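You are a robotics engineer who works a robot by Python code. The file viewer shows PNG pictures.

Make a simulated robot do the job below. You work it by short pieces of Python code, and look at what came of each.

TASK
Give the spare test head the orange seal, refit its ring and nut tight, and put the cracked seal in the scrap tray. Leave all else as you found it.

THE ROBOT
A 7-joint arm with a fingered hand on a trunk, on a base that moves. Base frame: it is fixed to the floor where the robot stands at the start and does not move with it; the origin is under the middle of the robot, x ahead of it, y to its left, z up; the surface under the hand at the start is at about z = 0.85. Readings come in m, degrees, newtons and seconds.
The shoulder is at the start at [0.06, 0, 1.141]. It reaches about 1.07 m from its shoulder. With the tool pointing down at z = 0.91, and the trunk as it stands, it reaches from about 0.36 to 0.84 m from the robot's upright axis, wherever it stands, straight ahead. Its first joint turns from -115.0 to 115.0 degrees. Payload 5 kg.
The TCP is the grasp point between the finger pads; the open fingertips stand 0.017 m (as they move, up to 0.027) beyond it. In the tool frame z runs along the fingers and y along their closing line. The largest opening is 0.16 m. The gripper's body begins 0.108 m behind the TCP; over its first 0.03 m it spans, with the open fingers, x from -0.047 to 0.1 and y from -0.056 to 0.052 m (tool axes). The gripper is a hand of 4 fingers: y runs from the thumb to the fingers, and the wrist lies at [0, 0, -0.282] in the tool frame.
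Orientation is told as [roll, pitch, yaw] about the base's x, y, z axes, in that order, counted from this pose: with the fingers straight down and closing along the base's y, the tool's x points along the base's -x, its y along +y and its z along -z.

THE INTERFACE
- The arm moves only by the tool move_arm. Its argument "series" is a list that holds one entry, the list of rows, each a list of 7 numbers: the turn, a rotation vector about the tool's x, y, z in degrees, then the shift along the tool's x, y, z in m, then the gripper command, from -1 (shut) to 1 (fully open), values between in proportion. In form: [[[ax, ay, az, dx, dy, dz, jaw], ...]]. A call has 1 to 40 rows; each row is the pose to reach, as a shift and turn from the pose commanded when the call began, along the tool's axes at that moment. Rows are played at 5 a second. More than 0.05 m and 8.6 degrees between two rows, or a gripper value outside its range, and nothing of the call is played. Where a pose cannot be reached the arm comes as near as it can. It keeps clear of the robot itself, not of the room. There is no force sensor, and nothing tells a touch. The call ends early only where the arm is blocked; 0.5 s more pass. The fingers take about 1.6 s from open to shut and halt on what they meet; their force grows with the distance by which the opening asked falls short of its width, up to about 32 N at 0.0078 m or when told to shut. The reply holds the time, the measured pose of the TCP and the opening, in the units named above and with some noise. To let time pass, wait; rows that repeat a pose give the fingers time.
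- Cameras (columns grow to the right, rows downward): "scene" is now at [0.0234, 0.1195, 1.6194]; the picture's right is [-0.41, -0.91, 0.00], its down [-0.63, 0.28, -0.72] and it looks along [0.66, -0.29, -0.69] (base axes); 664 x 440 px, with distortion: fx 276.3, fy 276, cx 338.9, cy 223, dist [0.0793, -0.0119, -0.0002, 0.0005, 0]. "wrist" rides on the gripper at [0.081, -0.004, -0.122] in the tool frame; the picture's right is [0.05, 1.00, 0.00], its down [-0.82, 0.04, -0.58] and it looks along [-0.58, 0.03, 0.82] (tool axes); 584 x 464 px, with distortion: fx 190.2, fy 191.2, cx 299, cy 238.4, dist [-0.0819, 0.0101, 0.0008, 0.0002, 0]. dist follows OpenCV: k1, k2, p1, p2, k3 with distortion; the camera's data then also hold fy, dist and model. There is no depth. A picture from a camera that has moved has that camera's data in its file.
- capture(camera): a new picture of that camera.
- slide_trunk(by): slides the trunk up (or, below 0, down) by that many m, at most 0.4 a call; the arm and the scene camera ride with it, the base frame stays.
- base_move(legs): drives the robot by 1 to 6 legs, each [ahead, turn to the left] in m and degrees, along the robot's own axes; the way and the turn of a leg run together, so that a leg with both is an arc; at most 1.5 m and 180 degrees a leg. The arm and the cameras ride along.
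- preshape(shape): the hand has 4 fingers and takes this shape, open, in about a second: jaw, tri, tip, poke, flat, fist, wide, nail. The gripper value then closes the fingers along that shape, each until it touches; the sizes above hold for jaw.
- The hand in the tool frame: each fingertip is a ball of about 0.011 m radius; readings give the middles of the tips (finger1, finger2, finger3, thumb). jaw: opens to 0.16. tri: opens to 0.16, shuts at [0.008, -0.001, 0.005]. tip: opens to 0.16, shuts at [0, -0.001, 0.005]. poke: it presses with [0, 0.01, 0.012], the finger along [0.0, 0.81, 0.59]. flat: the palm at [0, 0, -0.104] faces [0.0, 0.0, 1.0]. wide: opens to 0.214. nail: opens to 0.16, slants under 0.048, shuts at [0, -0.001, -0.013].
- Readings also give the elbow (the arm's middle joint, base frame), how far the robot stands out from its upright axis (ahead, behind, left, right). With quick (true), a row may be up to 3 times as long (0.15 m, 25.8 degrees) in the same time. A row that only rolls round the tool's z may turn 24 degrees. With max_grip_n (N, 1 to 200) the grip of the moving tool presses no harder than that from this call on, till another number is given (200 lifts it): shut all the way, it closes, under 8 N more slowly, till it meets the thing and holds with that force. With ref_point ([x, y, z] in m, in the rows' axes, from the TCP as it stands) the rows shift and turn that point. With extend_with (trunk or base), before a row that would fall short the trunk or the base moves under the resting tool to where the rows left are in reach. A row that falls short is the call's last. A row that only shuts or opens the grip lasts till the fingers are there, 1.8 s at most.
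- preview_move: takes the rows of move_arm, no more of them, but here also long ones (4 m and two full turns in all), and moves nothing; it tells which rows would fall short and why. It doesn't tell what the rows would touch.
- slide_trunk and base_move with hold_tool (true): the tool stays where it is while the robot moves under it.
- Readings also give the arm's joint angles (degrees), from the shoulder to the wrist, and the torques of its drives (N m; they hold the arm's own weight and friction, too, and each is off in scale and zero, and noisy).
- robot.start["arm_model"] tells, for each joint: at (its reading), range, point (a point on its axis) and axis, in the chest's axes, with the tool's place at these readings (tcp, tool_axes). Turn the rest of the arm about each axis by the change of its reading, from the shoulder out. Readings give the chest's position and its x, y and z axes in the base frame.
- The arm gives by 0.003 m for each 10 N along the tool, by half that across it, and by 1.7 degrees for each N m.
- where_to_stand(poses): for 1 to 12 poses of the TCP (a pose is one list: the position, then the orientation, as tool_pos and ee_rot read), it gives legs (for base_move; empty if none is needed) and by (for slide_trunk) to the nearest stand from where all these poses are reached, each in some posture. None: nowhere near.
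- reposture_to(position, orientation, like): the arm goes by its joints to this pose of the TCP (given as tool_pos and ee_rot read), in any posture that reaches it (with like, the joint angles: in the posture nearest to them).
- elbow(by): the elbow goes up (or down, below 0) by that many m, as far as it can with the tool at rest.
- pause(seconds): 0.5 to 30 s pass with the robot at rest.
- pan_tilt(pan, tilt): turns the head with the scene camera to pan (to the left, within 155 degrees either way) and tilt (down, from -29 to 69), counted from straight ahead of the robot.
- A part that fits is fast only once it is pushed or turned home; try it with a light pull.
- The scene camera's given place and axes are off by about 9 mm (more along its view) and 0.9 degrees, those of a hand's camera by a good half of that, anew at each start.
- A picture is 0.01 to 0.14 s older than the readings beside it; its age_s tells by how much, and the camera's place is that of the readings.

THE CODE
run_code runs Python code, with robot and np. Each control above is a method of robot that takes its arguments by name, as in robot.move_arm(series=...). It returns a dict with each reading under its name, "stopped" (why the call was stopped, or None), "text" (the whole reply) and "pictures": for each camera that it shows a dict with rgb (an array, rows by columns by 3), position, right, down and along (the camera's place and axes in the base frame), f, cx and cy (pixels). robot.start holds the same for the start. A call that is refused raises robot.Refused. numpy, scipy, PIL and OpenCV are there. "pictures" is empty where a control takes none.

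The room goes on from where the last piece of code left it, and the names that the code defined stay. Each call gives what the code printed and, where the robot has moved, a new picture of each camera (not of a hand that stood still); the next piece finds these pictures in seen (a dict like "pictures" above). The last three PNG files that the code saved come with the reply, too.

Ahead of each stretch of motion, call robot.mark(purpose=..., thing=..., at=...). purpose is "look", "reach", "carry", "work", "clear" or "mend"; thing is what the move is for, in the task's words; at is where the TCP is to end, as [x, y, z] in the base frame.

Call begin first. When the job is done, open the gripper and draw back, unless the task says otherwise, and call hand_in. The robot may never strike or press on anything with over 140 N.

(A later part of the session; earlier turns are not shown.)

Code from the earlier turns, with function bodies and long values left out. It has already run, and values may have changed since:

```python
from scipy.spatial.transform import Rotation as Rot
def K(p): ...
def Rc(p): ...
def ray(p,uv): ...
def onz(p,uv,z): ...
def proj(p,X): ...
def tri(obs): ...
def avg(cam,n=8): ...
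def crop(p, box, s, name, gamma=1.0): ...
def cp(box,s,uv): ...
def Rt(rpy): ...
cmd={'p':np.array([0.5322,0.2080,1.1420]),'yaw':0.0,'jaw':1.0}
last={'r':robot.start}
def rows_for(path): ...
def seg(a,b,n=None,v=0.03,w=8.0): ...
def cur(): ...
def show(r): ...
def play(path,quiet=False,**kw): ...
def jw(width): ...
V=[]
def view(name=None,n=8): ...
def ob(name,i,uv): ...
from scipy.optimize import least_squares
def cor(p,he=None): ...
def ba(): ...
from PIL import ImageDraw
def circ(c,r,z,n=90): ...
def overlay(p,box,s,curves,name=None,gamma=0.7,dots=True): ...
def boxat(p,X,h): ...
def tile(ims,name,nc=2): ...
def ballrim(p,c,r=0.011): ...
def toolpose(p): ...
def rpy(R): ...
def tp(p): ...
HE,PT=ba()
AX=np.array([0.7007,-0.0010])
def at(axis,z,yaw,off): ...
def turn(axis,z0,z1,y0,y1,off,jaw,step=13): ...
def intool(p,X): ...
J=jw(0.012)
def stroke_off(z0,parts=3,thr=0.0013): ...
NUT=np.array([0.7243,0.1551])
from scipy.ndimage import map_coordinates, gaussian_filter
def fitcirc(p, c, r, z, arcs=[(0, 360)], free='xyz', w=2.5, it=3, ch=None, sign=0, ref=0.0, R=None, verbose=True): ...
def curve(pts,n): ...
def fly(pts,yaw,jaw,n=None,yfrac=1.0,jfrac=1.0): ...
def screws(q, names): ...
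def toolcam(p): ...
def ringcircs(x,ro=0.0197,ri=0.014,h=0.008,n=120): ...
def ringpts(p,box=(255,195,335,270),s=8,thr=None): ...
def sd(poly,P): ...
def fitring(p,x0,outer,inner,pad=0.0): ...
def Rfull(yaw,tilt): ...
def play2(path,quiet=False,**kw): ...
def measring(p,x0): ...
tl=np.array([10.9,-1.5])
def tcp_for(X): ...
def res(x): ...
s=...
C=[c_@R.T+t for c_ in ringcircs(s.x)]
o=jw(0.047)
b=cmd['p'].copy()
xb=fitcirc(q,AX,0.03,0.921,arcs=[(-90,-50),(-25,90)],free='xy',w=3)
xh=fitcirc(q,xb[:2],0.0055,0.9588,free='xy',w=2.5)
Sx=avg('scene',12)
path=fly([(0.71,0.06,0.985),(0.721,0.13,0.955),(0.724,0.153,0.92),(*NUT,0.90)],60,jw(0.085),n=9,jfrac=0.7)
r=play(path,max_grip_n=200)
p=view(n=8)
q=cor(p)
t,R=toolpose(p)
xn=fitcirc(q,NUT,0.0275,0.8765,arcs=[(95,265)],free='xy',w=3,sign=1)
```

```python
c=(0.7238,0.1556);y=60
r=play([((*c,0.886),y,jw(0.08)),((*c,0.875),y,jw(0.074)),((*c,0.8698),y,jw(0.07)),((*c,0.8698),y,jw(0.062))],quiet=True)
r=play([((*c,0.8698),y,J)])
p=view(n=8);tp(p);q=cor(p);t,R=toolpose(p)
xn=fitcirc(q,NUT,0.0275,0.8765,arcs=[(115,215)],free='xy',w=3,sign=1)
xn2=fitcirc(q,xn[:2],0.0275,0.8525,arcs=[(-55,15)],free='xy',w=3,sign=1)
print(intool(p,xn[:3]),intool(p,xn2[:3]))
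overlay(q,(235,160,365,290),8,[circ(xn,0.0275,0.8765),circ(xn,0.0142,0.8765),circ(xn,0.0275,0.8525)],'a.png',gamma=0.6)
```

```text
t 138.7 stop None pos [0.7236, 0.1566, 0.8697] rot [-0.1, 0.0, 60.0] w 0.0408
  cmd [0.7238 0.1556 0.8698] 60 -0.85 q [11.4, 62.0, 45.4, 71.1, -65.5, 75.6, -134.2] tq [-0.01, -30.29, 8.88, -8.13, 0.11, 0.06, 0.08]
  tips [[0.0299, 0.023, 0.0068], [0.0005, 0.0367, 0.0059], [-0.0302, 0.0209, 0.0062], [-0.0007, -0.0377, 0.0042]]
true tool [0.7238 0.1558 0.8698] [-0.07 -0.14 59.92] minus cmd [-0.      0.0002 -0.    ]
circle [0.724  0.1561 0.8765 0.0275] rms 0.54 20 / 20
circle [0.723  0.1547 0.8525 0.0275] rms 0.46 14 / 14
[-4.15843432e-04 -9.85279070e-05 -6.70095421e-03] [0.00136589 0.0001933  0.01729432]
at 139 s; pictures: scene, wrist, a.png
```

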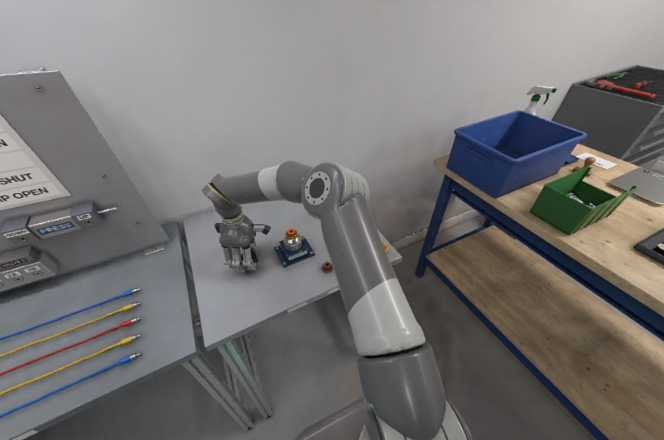

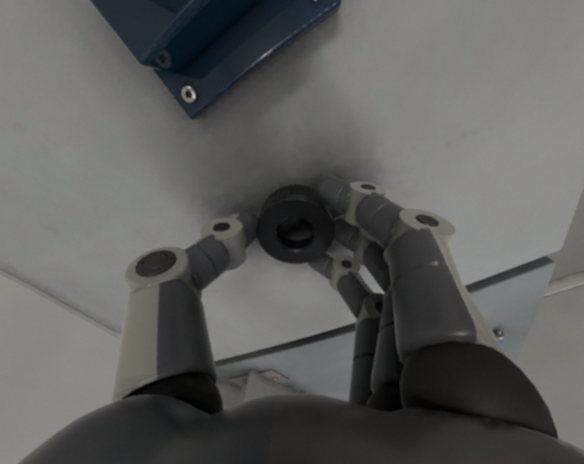

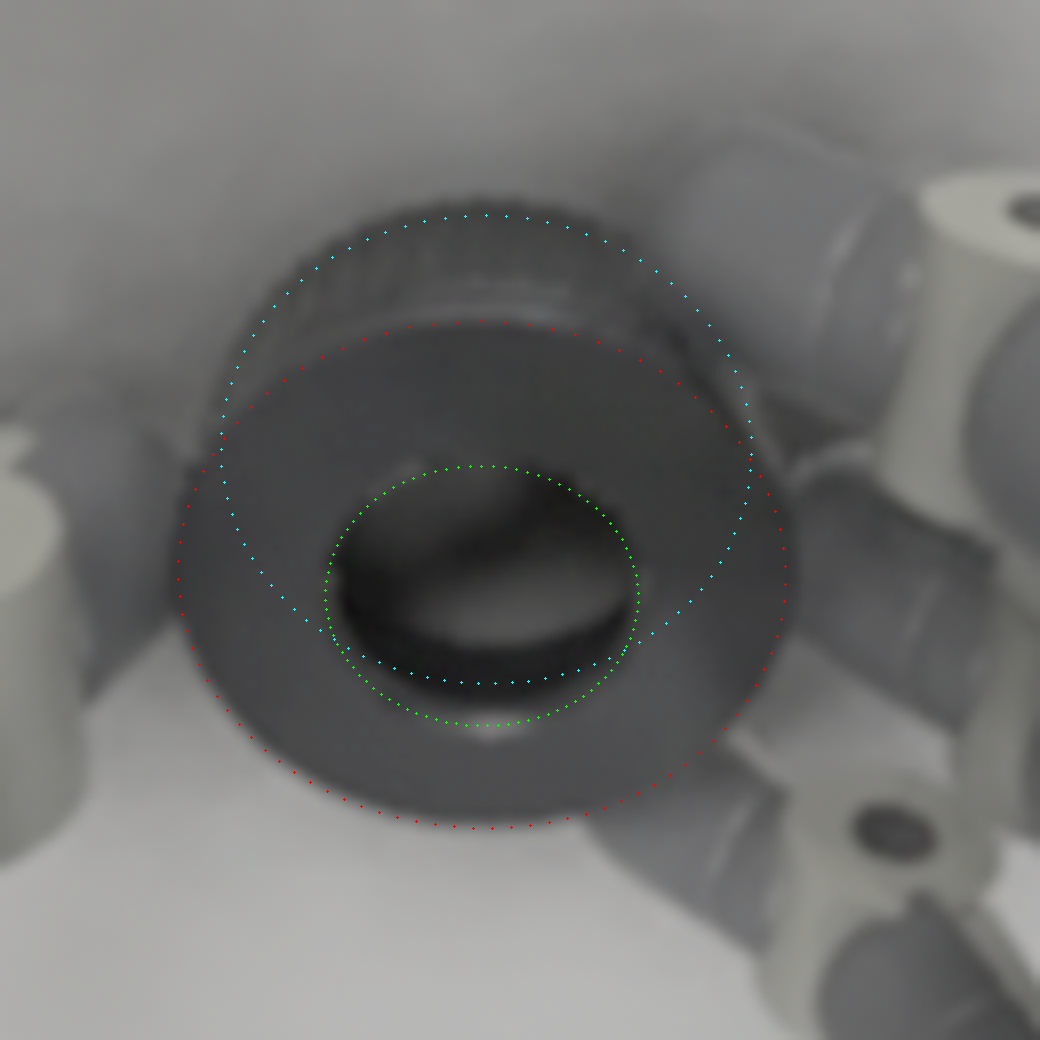

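```python
robot.mark(purpose='carry',thing='nut',at=[0.7007,-0.001,0.955])
noff=(0.0004,0.0)
T=at(AX,0.983,72,noff)
path=fly([(0.7235,0.154,0.90),(0.72,0.13,0.96),(0.71,0.06,0.997),(T[0]+0.001,T[1]+0.007,0.993),T],72,J,n=12)
r=play(path)
p=view(n=12);tp(p);q=cor(p);t,R=toolpose(p)
def fitnut(p,x0=(0.0004,0,-0.0067,0,0)):
    tc=toolcam(p);t,R=toolpose(p);q=cor(p);cN=t+R@np.array(x0[:3])
    a=fitcirc(q,cN,0.0278,cN[2],arcs=[(115,210)],free='xy',w=3,sign=1)
    return a
a=fitnut(p);print(intool(p,a[:3]))
xb=fitcirc(q,AX,0.03,0.921,arcs=[(-70,-25),(0,35)],free='xy',w=3)
overlay(q,(225,115,375,280),8,[circ(a,0.0278,a[2]),circ(a,0.0142,a[2]),circ(a,0.028,a[2]-0.024),circ(xb,0.03,0.921),np.array([PT[k] for k in PT])],'a.png',gamma=0.6)
```

```text
t 141.6 stop None pos [0.7003, -0.0001, 0.9817] rot [0.0, -0.1, 72.1] w 0.0404
  cmd [ 7.008e-01 -6.000e-04  9.830e-01] 72 -0.85 q [30.3, 49.6, 50.7, 78.9, -62.5, 82.4, -162.0] tq [-0.29, -28.32, 9.09, -9.29, -0.02, 0.09, -0.03]
  tips [[0.0296, 0.0231, 0.0053], [-0.0005, 0.0381, 0.0071], [-0.0298, 0.0206, 0.0038], [0.0003, -0.0335, 0.0026]]
true tool [ 7.022e-01 -2.000e-04  9.831e-01] [-2.000e-02 -8.000e-02  7.202e+01] minus cmd [0.0013 0.0004 0.0001]
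circle [0.6991 0.0016 0.9898 0.0278] rms 0.67 18 / 19
[-0.00079314  0.0035161  -0.00669935]
circle [ 7.013e-01 -3.000e-04  9.210e-01  3.000e-02] rms 1.25 16 / 16
at 142 s; pictures: scene, wrist, a.png
```

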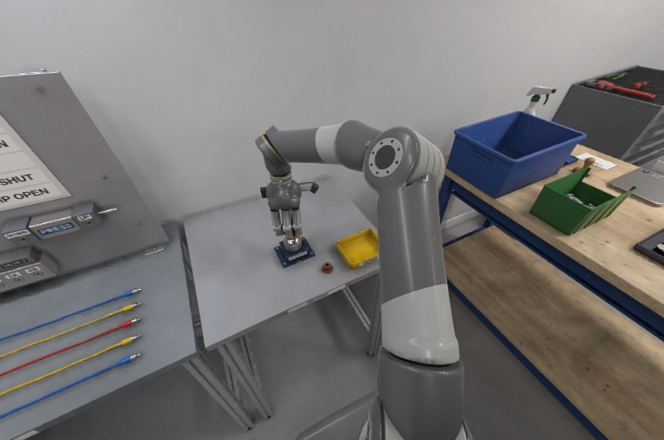

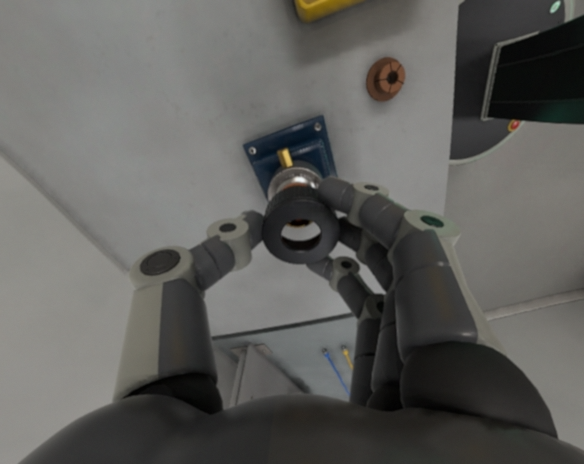

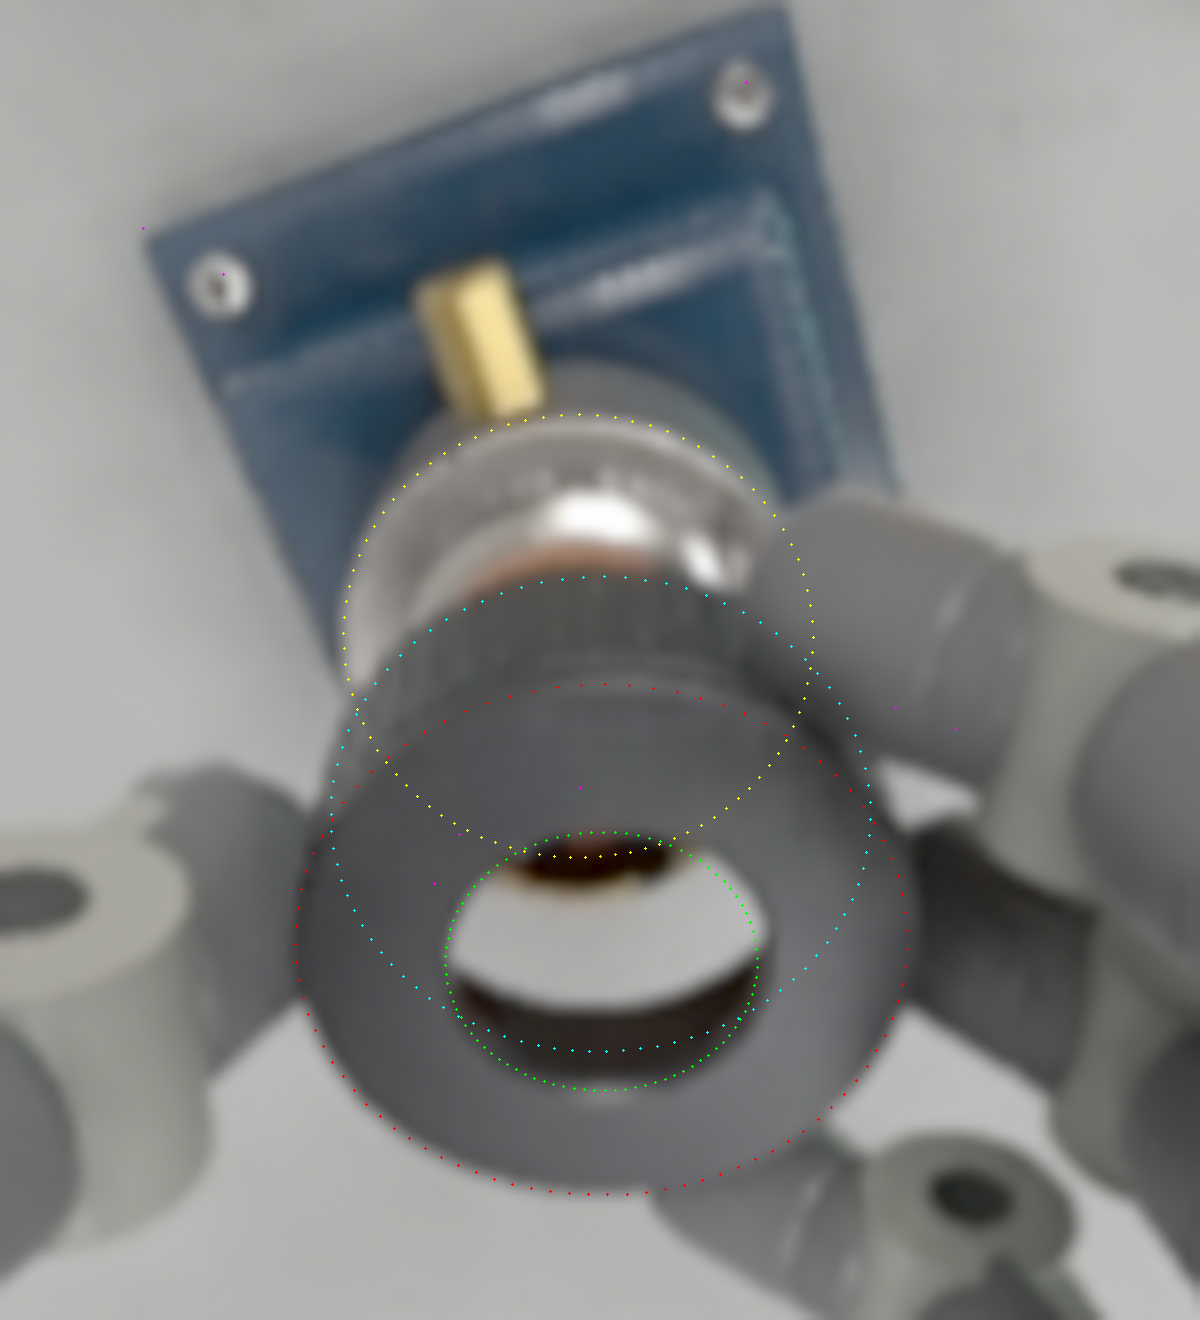

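```python
def edgefit(p,x0,items,shape,freeshape=(),freepose=(0,1,2,3,4),w=2.5,it=3,prior=None):
    # items: (radius key, depth key, arcs, sign); pose in the tool frame; arcs: 0 = toward the camera (+x), 90 = +y
    tc=toolcam(p);img=gaussian_filter(p['rgb'].astype(float).mean(2),0.4)
    x=np.array(x0,float);sh=dict(shape)
    def P(x,sh,itx,tt,dr=0):
        Rr=Rot.from_rotvec([x[3],x[4],0]).as_matrix();r=sh[itx[0]]+dr
        return proj(tc,np.c_[r*np.cos(tt),r*np.sin(tt),np.full(len(tt),sh[itx[1]])]@Rr.T+x[:3])
    for k in range(it):
        D=[]
        for itx in items:
            tt=np.radians(np.concatenate([np.arange(a,b,4.) for a,b in itx[2]]))
            uv=P(x,sh,itx,tt);tg=P(x,sh,itx,tt+.01)-uv;n=np.c_[tg[:,1],-tg[:,0]];n/=np.linalg.norm(n,axis=1)[:,None]
            n*=np.sign(np.sum(n*(P(x,sh,itx,tt,5e-4)-uv),1))[:,None]
            s_=np.arange(-w,w+.01,.1);Q=uv[:,None]+s_[None,:,None]*n[:,None]
            g=itx[3]*np.gradient(map_coordinates(img,[Q[...,1],Q[...,0]],order=3),axis=1);kk=g.argmax(1);ok=(kk>0)&(kk<len(s_)-1)
            D.append((itx,tt[ok],(uv+s_[kk][:,None]*n)[ok],n[ok]))
        fp=list(freepose)
        def unpack(v):
            xx=x.copy();xx[fp]=v[:len(fp)];s2=dict(sh);s2.update(dict(zip(freeshape,v[len(fp):])));return xx,s2
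        def res(v):
            xx,s2=unpack(v);o=np.concatenate([np.sum((P(xx,s2,a,tt)-E)*n,1) for a,tt,E,n in D])
            return o if prior is None else np.r_[o,prior(xx)]
        so=least_squares(res,np.r_[x[fp],[sh[k_] for k_ in freeshape]],x_scale=np.r_[np.array([.001,.001,.001,.03,.03])[fp],[.001]*len(freeshape)],loss='soft_l1',f_scale=0.2)
        x,sh=unpack(so.x)
    print('pose',x[:3].round(4),np.degrees(x[3:]).round(1),{k:round(v,4) for k,v in sh.items() if k in freeshape},'rms',np.sqrt(np.mean(so.fun**2)).round(2))
    cur_=[circ((0,0),sh[a[0]],sh[a[1]])@Rot.from_rotvec([x[3],x[4],0]).as_matrix().T+x[:3] for a in items]
    return x,sh,cur_,np.vstack([d[2] for d in D])
sh0=dict(ro=0.028,rt=0.028,rh=0.0145,ri=0.0245,z0=0.0,zt=0.001,zb=0.024)
# level reference: the nut standing on the table, seen from the open hand
pa=V[-3];ca=intool(pa,[0.7240,0.1558,0.8765])
xa,sha,cu,E=edgefit(pa,[*ca,0,0],[('rt','zt',[(95,265)],1),('ro','zb',[(-70,70)],1)],sh0,freeshape=('rt','ro'),freepose=(0,1))
pb=V[-2];xb_,shb,cu,E=edgefit(pb,[0.0004,0,-0.0067,0,0],[('rt','zt',[(150,245)],1),('ro','zb',[(-60,15)],1)],sha,freepose=(0,1,2))
items=[('rt','zt',[(172,250),(108,128)],1),('ro','zb',[(-60,25),(68,80)],1),('ri','zb',[(150,208)],-1),('rh','z0',[(-90,-45),(40,75)],-1)]
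xn_,shn,cu,E=edgefit(V[-1],[0.0,0.0038,-0.0067,0,0],items,sha,freeshape=('ri','rh'))
im=overlay(toolcam(V[-1]),(250,175,350,275),10,cu,gamma=0.6);d=ImageDraw.Draw(im)
for u,v in E:
    u=(u-250+.5)*10;v=(v-175+.5)*10;d.ellipse([u-2,v-2,u+2,v+2],fill='white')
im.save('a.png')
```

```text
pose [-0.0004  0.0011  0.0247] [0. 0.] {'ro': np.float64(0.0289), 'rt': np.float64(0.0284)} rms 0.1
pose [ 0.0001  0.0002 -0.0071] [0. 0.] {} rms 0.41
pose [ 0.0001  0.0041 -0.0078] [1.5 0. ] {'rh': np.float64(0.0144), 'ri': np.float64(0.0218)} rms 0.3
at 142 s; pictures: a.png
```

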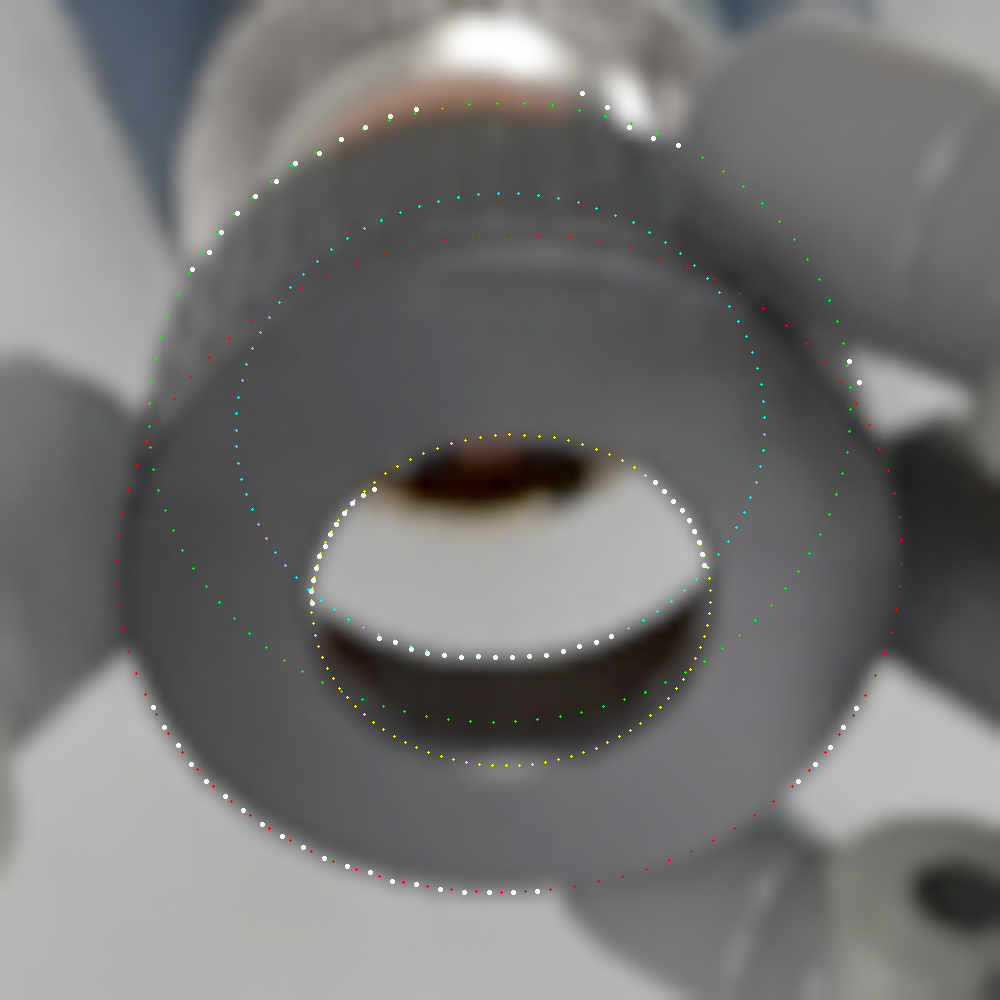

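```python
p=V[-1];q=cor(p);t,R=toolpose(p)
for k,uv in (('sFR',(217,286)),('sNR',(743,95))):
    print(k,(onz(q,cp((225,115),8,uv),PT[k][2])-PT[k]).round(4))
xb=fitcirc(q,AX+[0.001,0.001],0.03,0.921,arcs=[(-90,-25),(-5,30)],free='xy',w=2.5,sign=-1)
print(intool(p,xb[:3]))
overlay(q,(255,155,335,215),14,[circ(xb,0.03,0.921),circ(xb,0.022,0.938),circ(xb,0.02,0.9385)],'a.png',gamma=0.7)
```

```text
sFR [0.0015 0.0012 0.    ]
sNR [0.0008 0.0014 0.    ]
circle [6.994e-01 3.000e-04 9.210e-01 3.000e-02] rms 0.74 14 / 20
[0.00047851 0.00280317 0.06211197]
at 142 s; pictures: a.png
```

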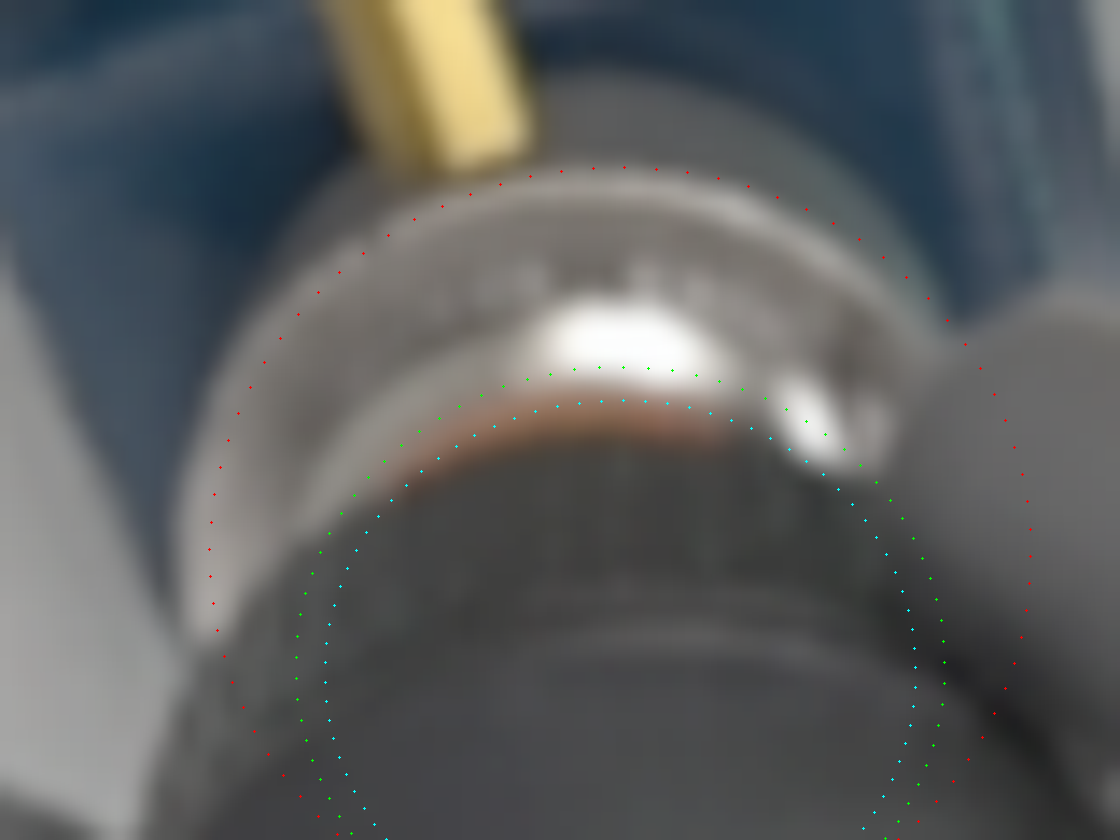

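```python
y=72
c=cmd['p'][:2]+np.array([0.0028,-0.0009])
r=play([((*c,z),y,J) for z in (0.980,0.974,0.968,0.962)])
p=view(n=12);tp(p);q=cor(p);t,R=toolpose(p)
items2=[('rt','zt',[(172,250),(108,128)],1),('ro','zb',[(-60,-25),(68,80)],1)]
xn2_,_,cu,E=edgefit(p,xn_,items2,shn,freepose=(0,1))
cN=t+R@xn_[:3]
overlay(q,(225,115,375,280),8,[c_@R.T+t for c_ in cu]+[circ(cN,0.03,0.921),circ(cN,0.0055,0.9588),circ(cN,0.013,0.9588),np.array([PT[k] for k in PT])],'a.png',gamma=0.6)
print(cN)
```

```text
t 142.7 stop None pos [0.7031, -0.0011, 0.961] rot [0.0, 0.0, 72.1] w 0.0404
  cmd [ 0.7036 -0.0015  0.962 ] 72 -0.85 q [29.8, 51.4, 49.8, 79.1, -62.9, 80.3, -160.7] tq [-0.29, -28.58, 9.75, -8.78, 0.1, 0.04, 0.16]
  tips [[0.0296, 0.0231, 0.0053], [-0.0005, 0.0381, 0.0071], [-0.0298, 0.0206, 0.0038], [0.0003, -0.0335, 0.0026]]
true tool [ 0.7046 -0.0016  0.9615] [1.600e-01 5.000e-02 7.193e+01] minus cmd [ 0.001  -0.0001 -0.0005]
pose [ 0.0002  0.0041 -0.0078] [1.5 0. ] {} rms 0.25
[ 7.00692076e-01 -4.08740716e-04  9.69365580e-01]
at 143 s; pictures: scene, wrist, a.png
```

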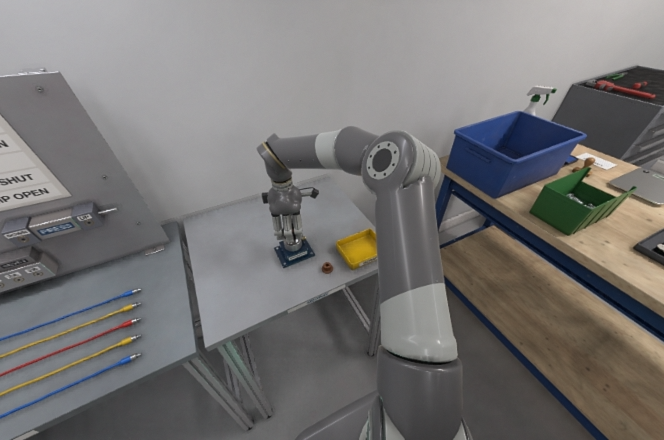

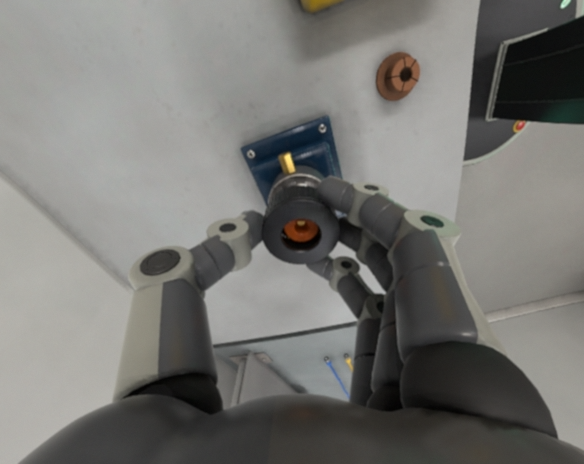

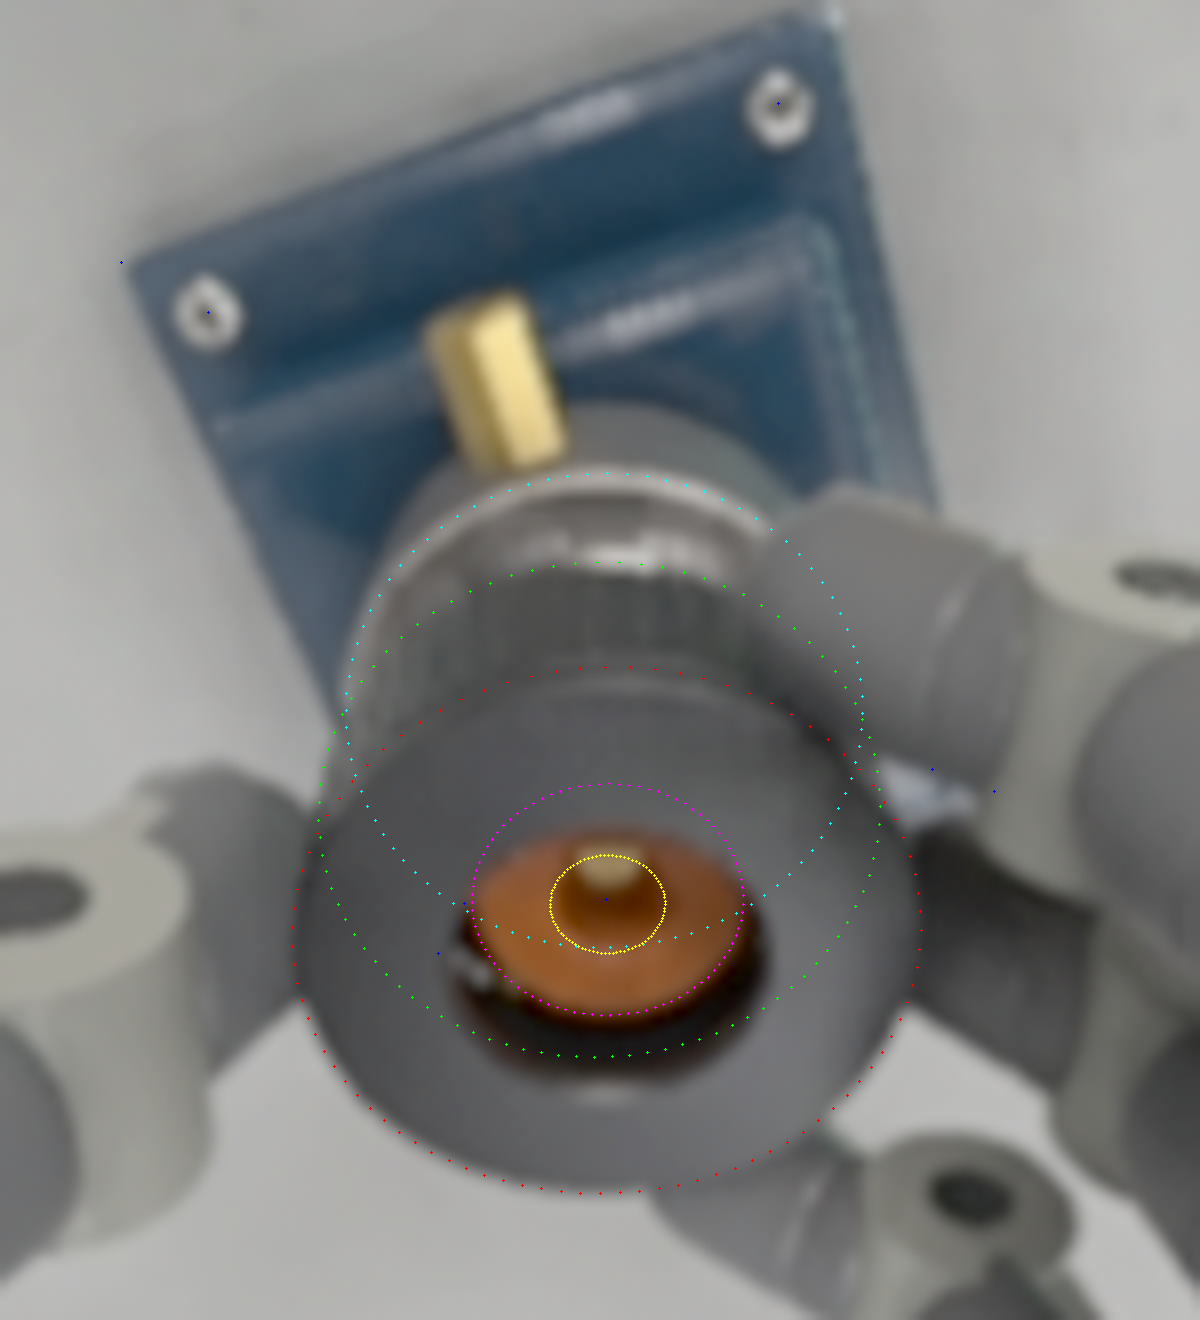

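```python
r=play([((*c,z),y,J) for z in (0.958,0.955,0.9525,0.950)])
p=view(n=12);tp(p);q=cor(p);t,R=toolpose(p)
xn2_,_,cu,E=edgefit(p,xn_,items2,shn,freepose=(0,1))
cN=t+R@xn2_[:3]
overlay(q,(225,115,375,280),8,[c_@R.T+t for c_ in cu]+[circ(cN,0.03,0.921),circ(cN,0.0055,0.9588),circ(cN,0.013,0.9588),np.array([PT[k] for k in PT])],'a.png',gamma=0.6)
print(cN)
```

```text
t 143.7 stop None pos [0.7033, 0.0003, 0.95] rot [0.3, -0.2, 72.0] w 0.0398
  cmd [ 0.7036 -0.0015  0.95  ] 72 -0.85 q [29.8, 52.2, 49.5, 79.5, -62.9, 79.1, -160.1] tq [0.35, -27.1, 7.47, -8.35, -0.43, -0.01, 0.07]
  tips [[0.0306, 0.0209, 0.006], [0.0, 0.0372, 0.0063], [-0.03, 0.0182, 0.0038], [-0.0002, -0.0324, 0.0027]]
true tool [ 0.7037 -0.0011  0.9504] [ 0.24 -0.19 72.13] minus cmd [0.     0.0004 0.0004]
pose [-0.0012  0.0035 -0.0078] [1.5 0. ] {} rms 0.49
[0.70067434 0.00101463 0.95823431]
at 144 s; pictures: scene, wrist, a.png
```

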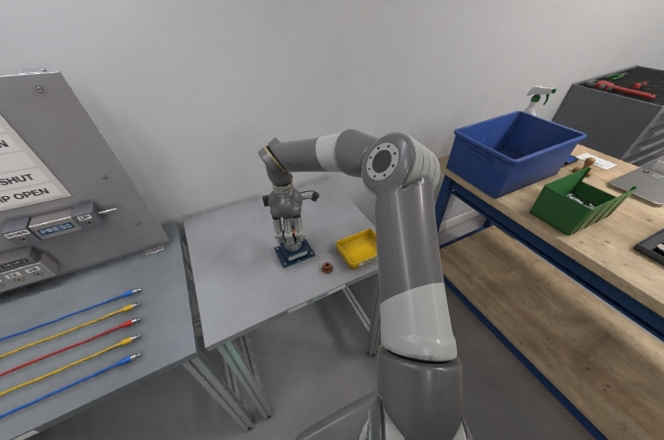

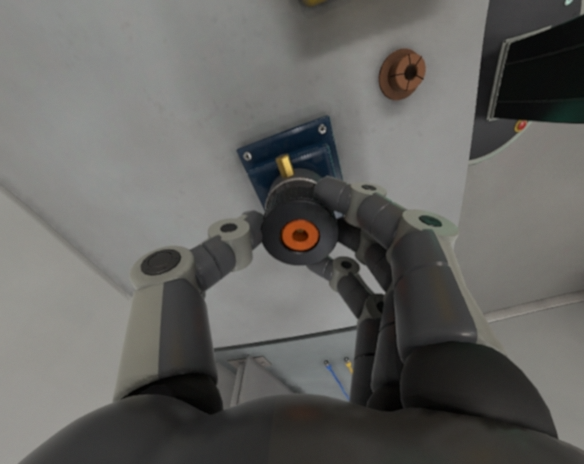

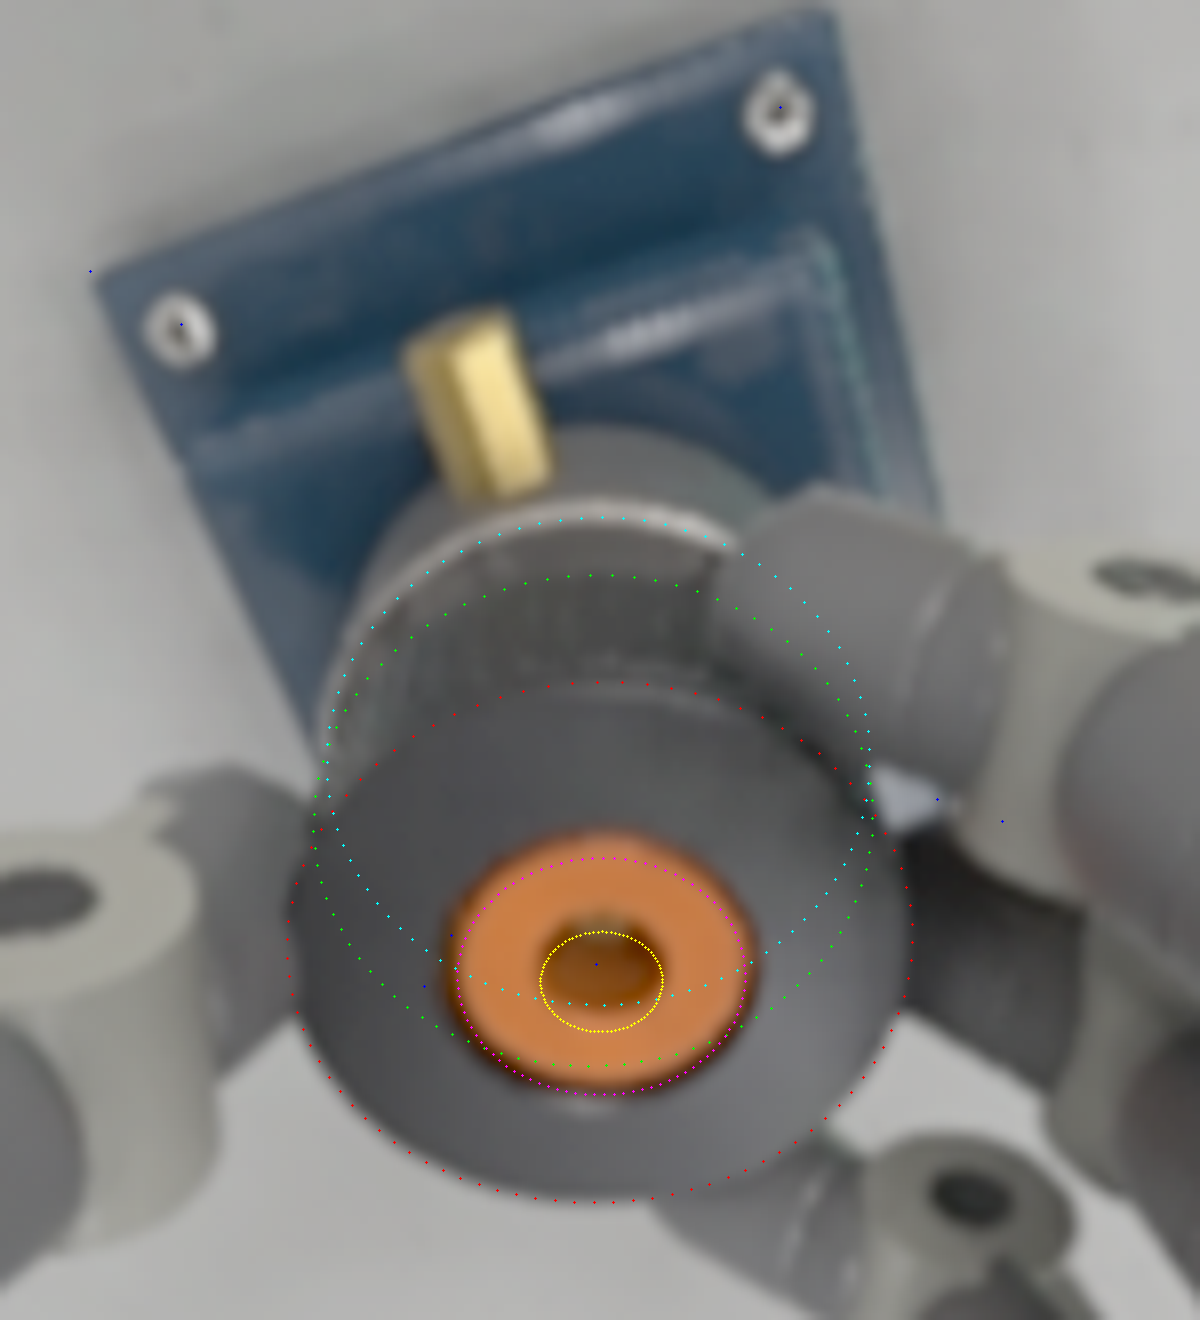

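```python
robot.mark(purpose='work',thing='nut (screw on)',at=[0.7007,-0.001,0.948])
noff=(0.0,0.0032)
AXc=cmd['p'][:2]+(Rt([0,0,72])@np.array([0,0.0034,0]))[:2]; print(AXc)
def roll_about(yaw1,ref,z=None,step=22,lead=()):
    y0=cmd['yaw'];d=y0-yaw1;ang=list(lead);a0=ang[-1] if ang else 0
    n=int(np.ceil(abs(d-a0)/step));ang+=list(a0+(d-a0)*np.arange(1,n+1)/n)
    rows=[[0.,0.,float(a),0.,0.,0.,float(cmd['jaw'])] for a in ang]
    r=robot.move_arm(series=[rows],ref_point=[ref[0],ref[1],0.0])
    ax=cmd['p']+Rt([0,0,y0])@np.array([*ref,0]);cmd['p']=ax-Rt([0,0,yaw1])@np.array([*ref,0]);cmd['yaw']=yaw1;last['r']=r;show(r)
    if r['stopped']: print(r['text'])
    return r
r=play(turn(AXc,0.9495,0.948,72,22,noff,J,step=8.4));p=view(n=3);tp(p)
try: r=roll_about(-276,noff,step=20)
except robot.Refused as e:
    print(e); r=play(turn(AXc,0.948,0.9465,22,-276,noff,J,step=8.4))
p=view(n=10);tp(p);q=cor(p)
overlay(q,(225,115,375,280),8,[circ(AX,0.0284,0.958),np.array([PT[k] for k in PT])],'a.png',gamma=0.6)
```

```text
[ 7.00390015e-01 -4.68919613e-04]
t 145.3 stop None pos [0.7021, -0.0025, 0.9496] rot [0.3, -0.1, 21.8] w 0.0398
  cmd [ 0.7016 -0.0034  0.948 ] 22.0 -0.85 q [27.3, 49.5, 43.7, 80.0, -56.4, 76.1, -111.9] tq [1.22, -26.29, 5.06, -6.91, -0.44, 0.27, 0.11]
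  tips [[0.0306, 0.0209, 0.006], [-0.0003, 0.037, 0.0066], [-0.03, 0.0182, 0.0038], [-0.0002, -0.0324, 0.0027]]
true tool [ 0.7019 -0.0029  0.9497] [ 0.51 -0.11 21.75] minus cmd [0.0004 0.0005 0.0017]
t 148.7 stop None pos [0.7041, 0.0013, 0.9482] rot [0.3, 0.0, 83.8] w 0.0401
  cmd [ 7.036e-01 -8.000e-04  9.480e-01] -276 -0.85 q [-8.1, 42.7, -12.5, 79.4, -9.1, 69.6, 160.6] tq [-0.32, -26.17, -1.64, -9.42, 0.3, -0.08, 0.12]
  tips [[0.0306, 0.0209, 0.006], [-0.0003, 0.037, 0.0066], [-0.03, 0.0182, 0.0038], [-0.0002, -0.0324, 0.0027]]
true tool [0.704  0.0013 0.9502] [ 0.36 -0.12 83.73] minus cmd [0.0004 0.0021 0.0022]
at 149 s; pictures: scene, wrist, a.png
```

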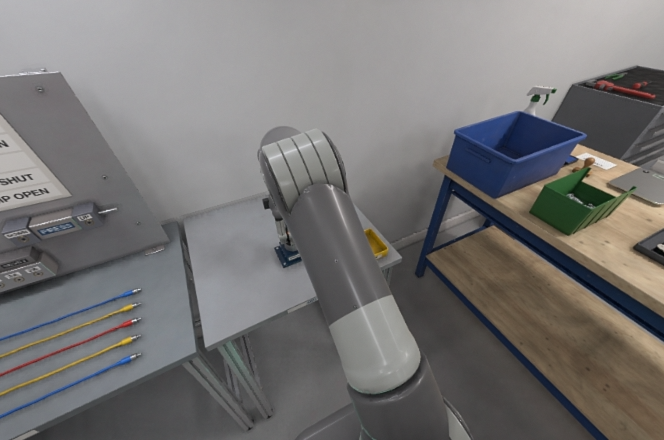

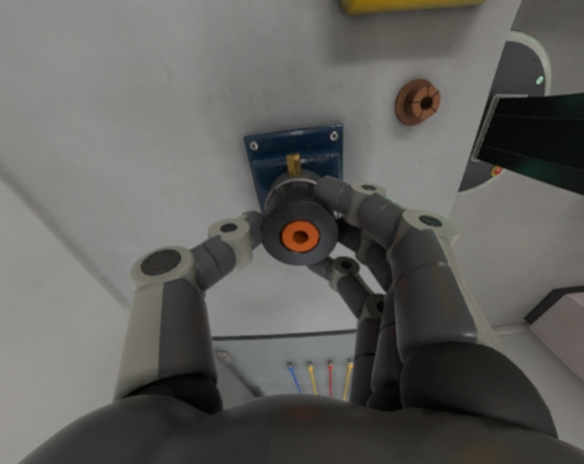

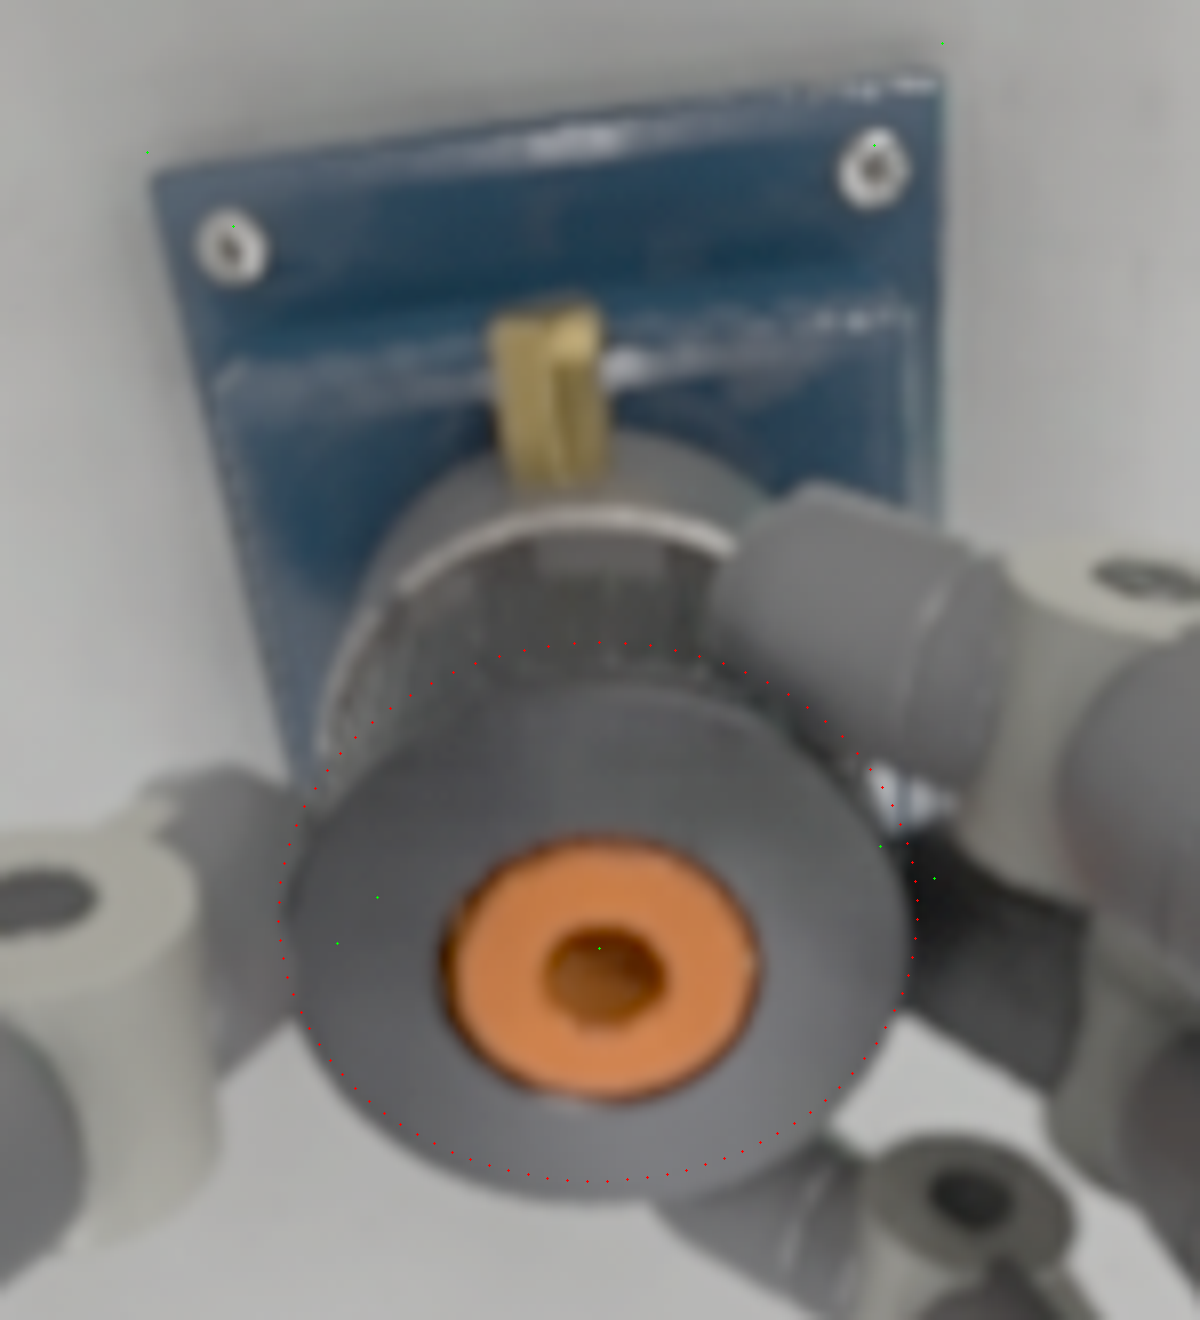

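```python
AXc=np.array([0.7004,-0.0009])
def regrip(z0,yaw=74,off=(0,0.001)):
    o=jw(0.085);y0=cmd['yaw'];here=cmd['p'].copy();c=np.array([*AXc,z0])
    path=[(here,y0,o),(c,y0+8,o)]
    path+=seg(path[-1],(c,yaw-8,o),w=23.5)
    e=at(AXc,z0,yaw,off)
    path+=[(e,yaw,jw(0.072)),(e,yaw,J)]
    r=play(path);p=view(n=2);tp(p)
def stroke_on(z0,yaw1=-276,ref=(0,0.0022)):
    y0=cmd['yaw']
    play([(at(AXc,z0-0.0018,y0-8,ref),y0-8,J)],quiet=True)
    r=roll_about(yaw1,ref,step=21);p=view(n=8);tp(p);return r
robot.mark(purpose='work',thing='nut (screw on)',at=[0.7007,-0.001,0.944])
regrip(0.948);r=stroke_on(0.948);i2=len(V)-1
if abs(r['joint torques'][6])<0.3:
    regrip(0.946);r=stroke_on(0.946)
ims=[overlay(V[i],(265,210,335,270),8,[],gamma=0.6) for i in (14,9,i2,len(V)-1)]
tile(ims,'a.png')
```

```text
t 154.8 stop None pos [0.7001, -0.0007, 0.948] rot [-0.2, 0.0, 74.0] w 0.0399
  cmd [ 0.7014 -0.0012  0.948 ] 74 -0.85 q [30.2, 52.1, 49.9, 80.5, -63.2, 78.3, -161.2] tq [0.16, -28.02, 8.48, -8.87, 0.18, 0.26, 0.21]
  tips [[0.0304, 0.0227, 0.0072], [0.0005, 0.0368, 0.008], [-0.0298, 0.0211, 0.0059], [-0.0005, -0.0372, 0.0036]]
true tool [ 7.005e-01 -9.000e-04  9.486e-01] [ 0.08 -0.12 73.98] minus cmd [-0.0009  0.0003  0.0006]
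t 159.4 stop None pos [0.7026, -0.0014, 0.945] rot [0.2, -0.1, 83.9] w 0.0405
  cmd [ 0.7026 -0.0011  0.9462] -276 -0.85 q [-7.7, 42.6, -12.1, 79.7, -9.2, 69.0, 160.7] tq [0.65, -31.47, -2.04, -11.67, -0.42, 0.29, 0.06]
  tips [[0.0293, 0.0212, 0.0047], [0.0002, 0.0376, 0.0051], [-0.0305, 0.0209, 0.0053], [0.0007, -0.0335, 0.0034]]
true tool [ 7.045e-01 -4.000e-04  9.453e-01] [ 0.23 -0.22 83.94] minus cmd [ 0.0019  0.0008 -0.0009]
t 165.5 stop None pos [0.701, -0.0, 0.9447] rot [0.0, 0.0, 73.9] w 0.04
  cmd [ 0.7014 -0.0012  0.946 ] 74 -0.85 q [29.9, 52.0, 49.3, 80.3, -62.7, 78.3, -161.4] tq [-0.96, -28.17, 8.53, -7.37, 0.21, 0.69, 0.08]
  tips [[0.0301, 0.022, 0.0061], [0.0001, 0.0372, 0.0072], [-0.0299, 0.0218, 0.0058], [0.0005, -0.0375, 0.0036]]
true tool [ 0.7011 -0.0017  0.9461] [ 0.13 -0.15 73.89] minus cmd [-0.0002 -0.0005  0.0001]
t 169.9 stop None pos [0.7024, 0.0, 0.9428] rot [0.1, 0.1, 83.8] w 0.0404
  cmd [ 0.7026 -0.0011  0.9442] -276 -0.85 q [-7.6, 42.7, -11.8, 80.0, -9.5, 68.4, 161.4] tq [0.71, -30.58, -2.25, -9.7, -0.26, 0.88, 0.16]
  tips [[0.0295, 0.0208, 0.0048], [-0.0003, 0.0382, 0.006], [-0.0299, 0.0214, 0.0058], [-0.0001, -0.0335, 0.0045]]
true tool [ 0.7032 -0.0012  0.9423] [ 1.200e-01 -2.000e-02  8.375e+01] minus cmd [ 0.0006 -0.     -0.0019]
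at 170 s; pictures: scene, wrist, a.png
```

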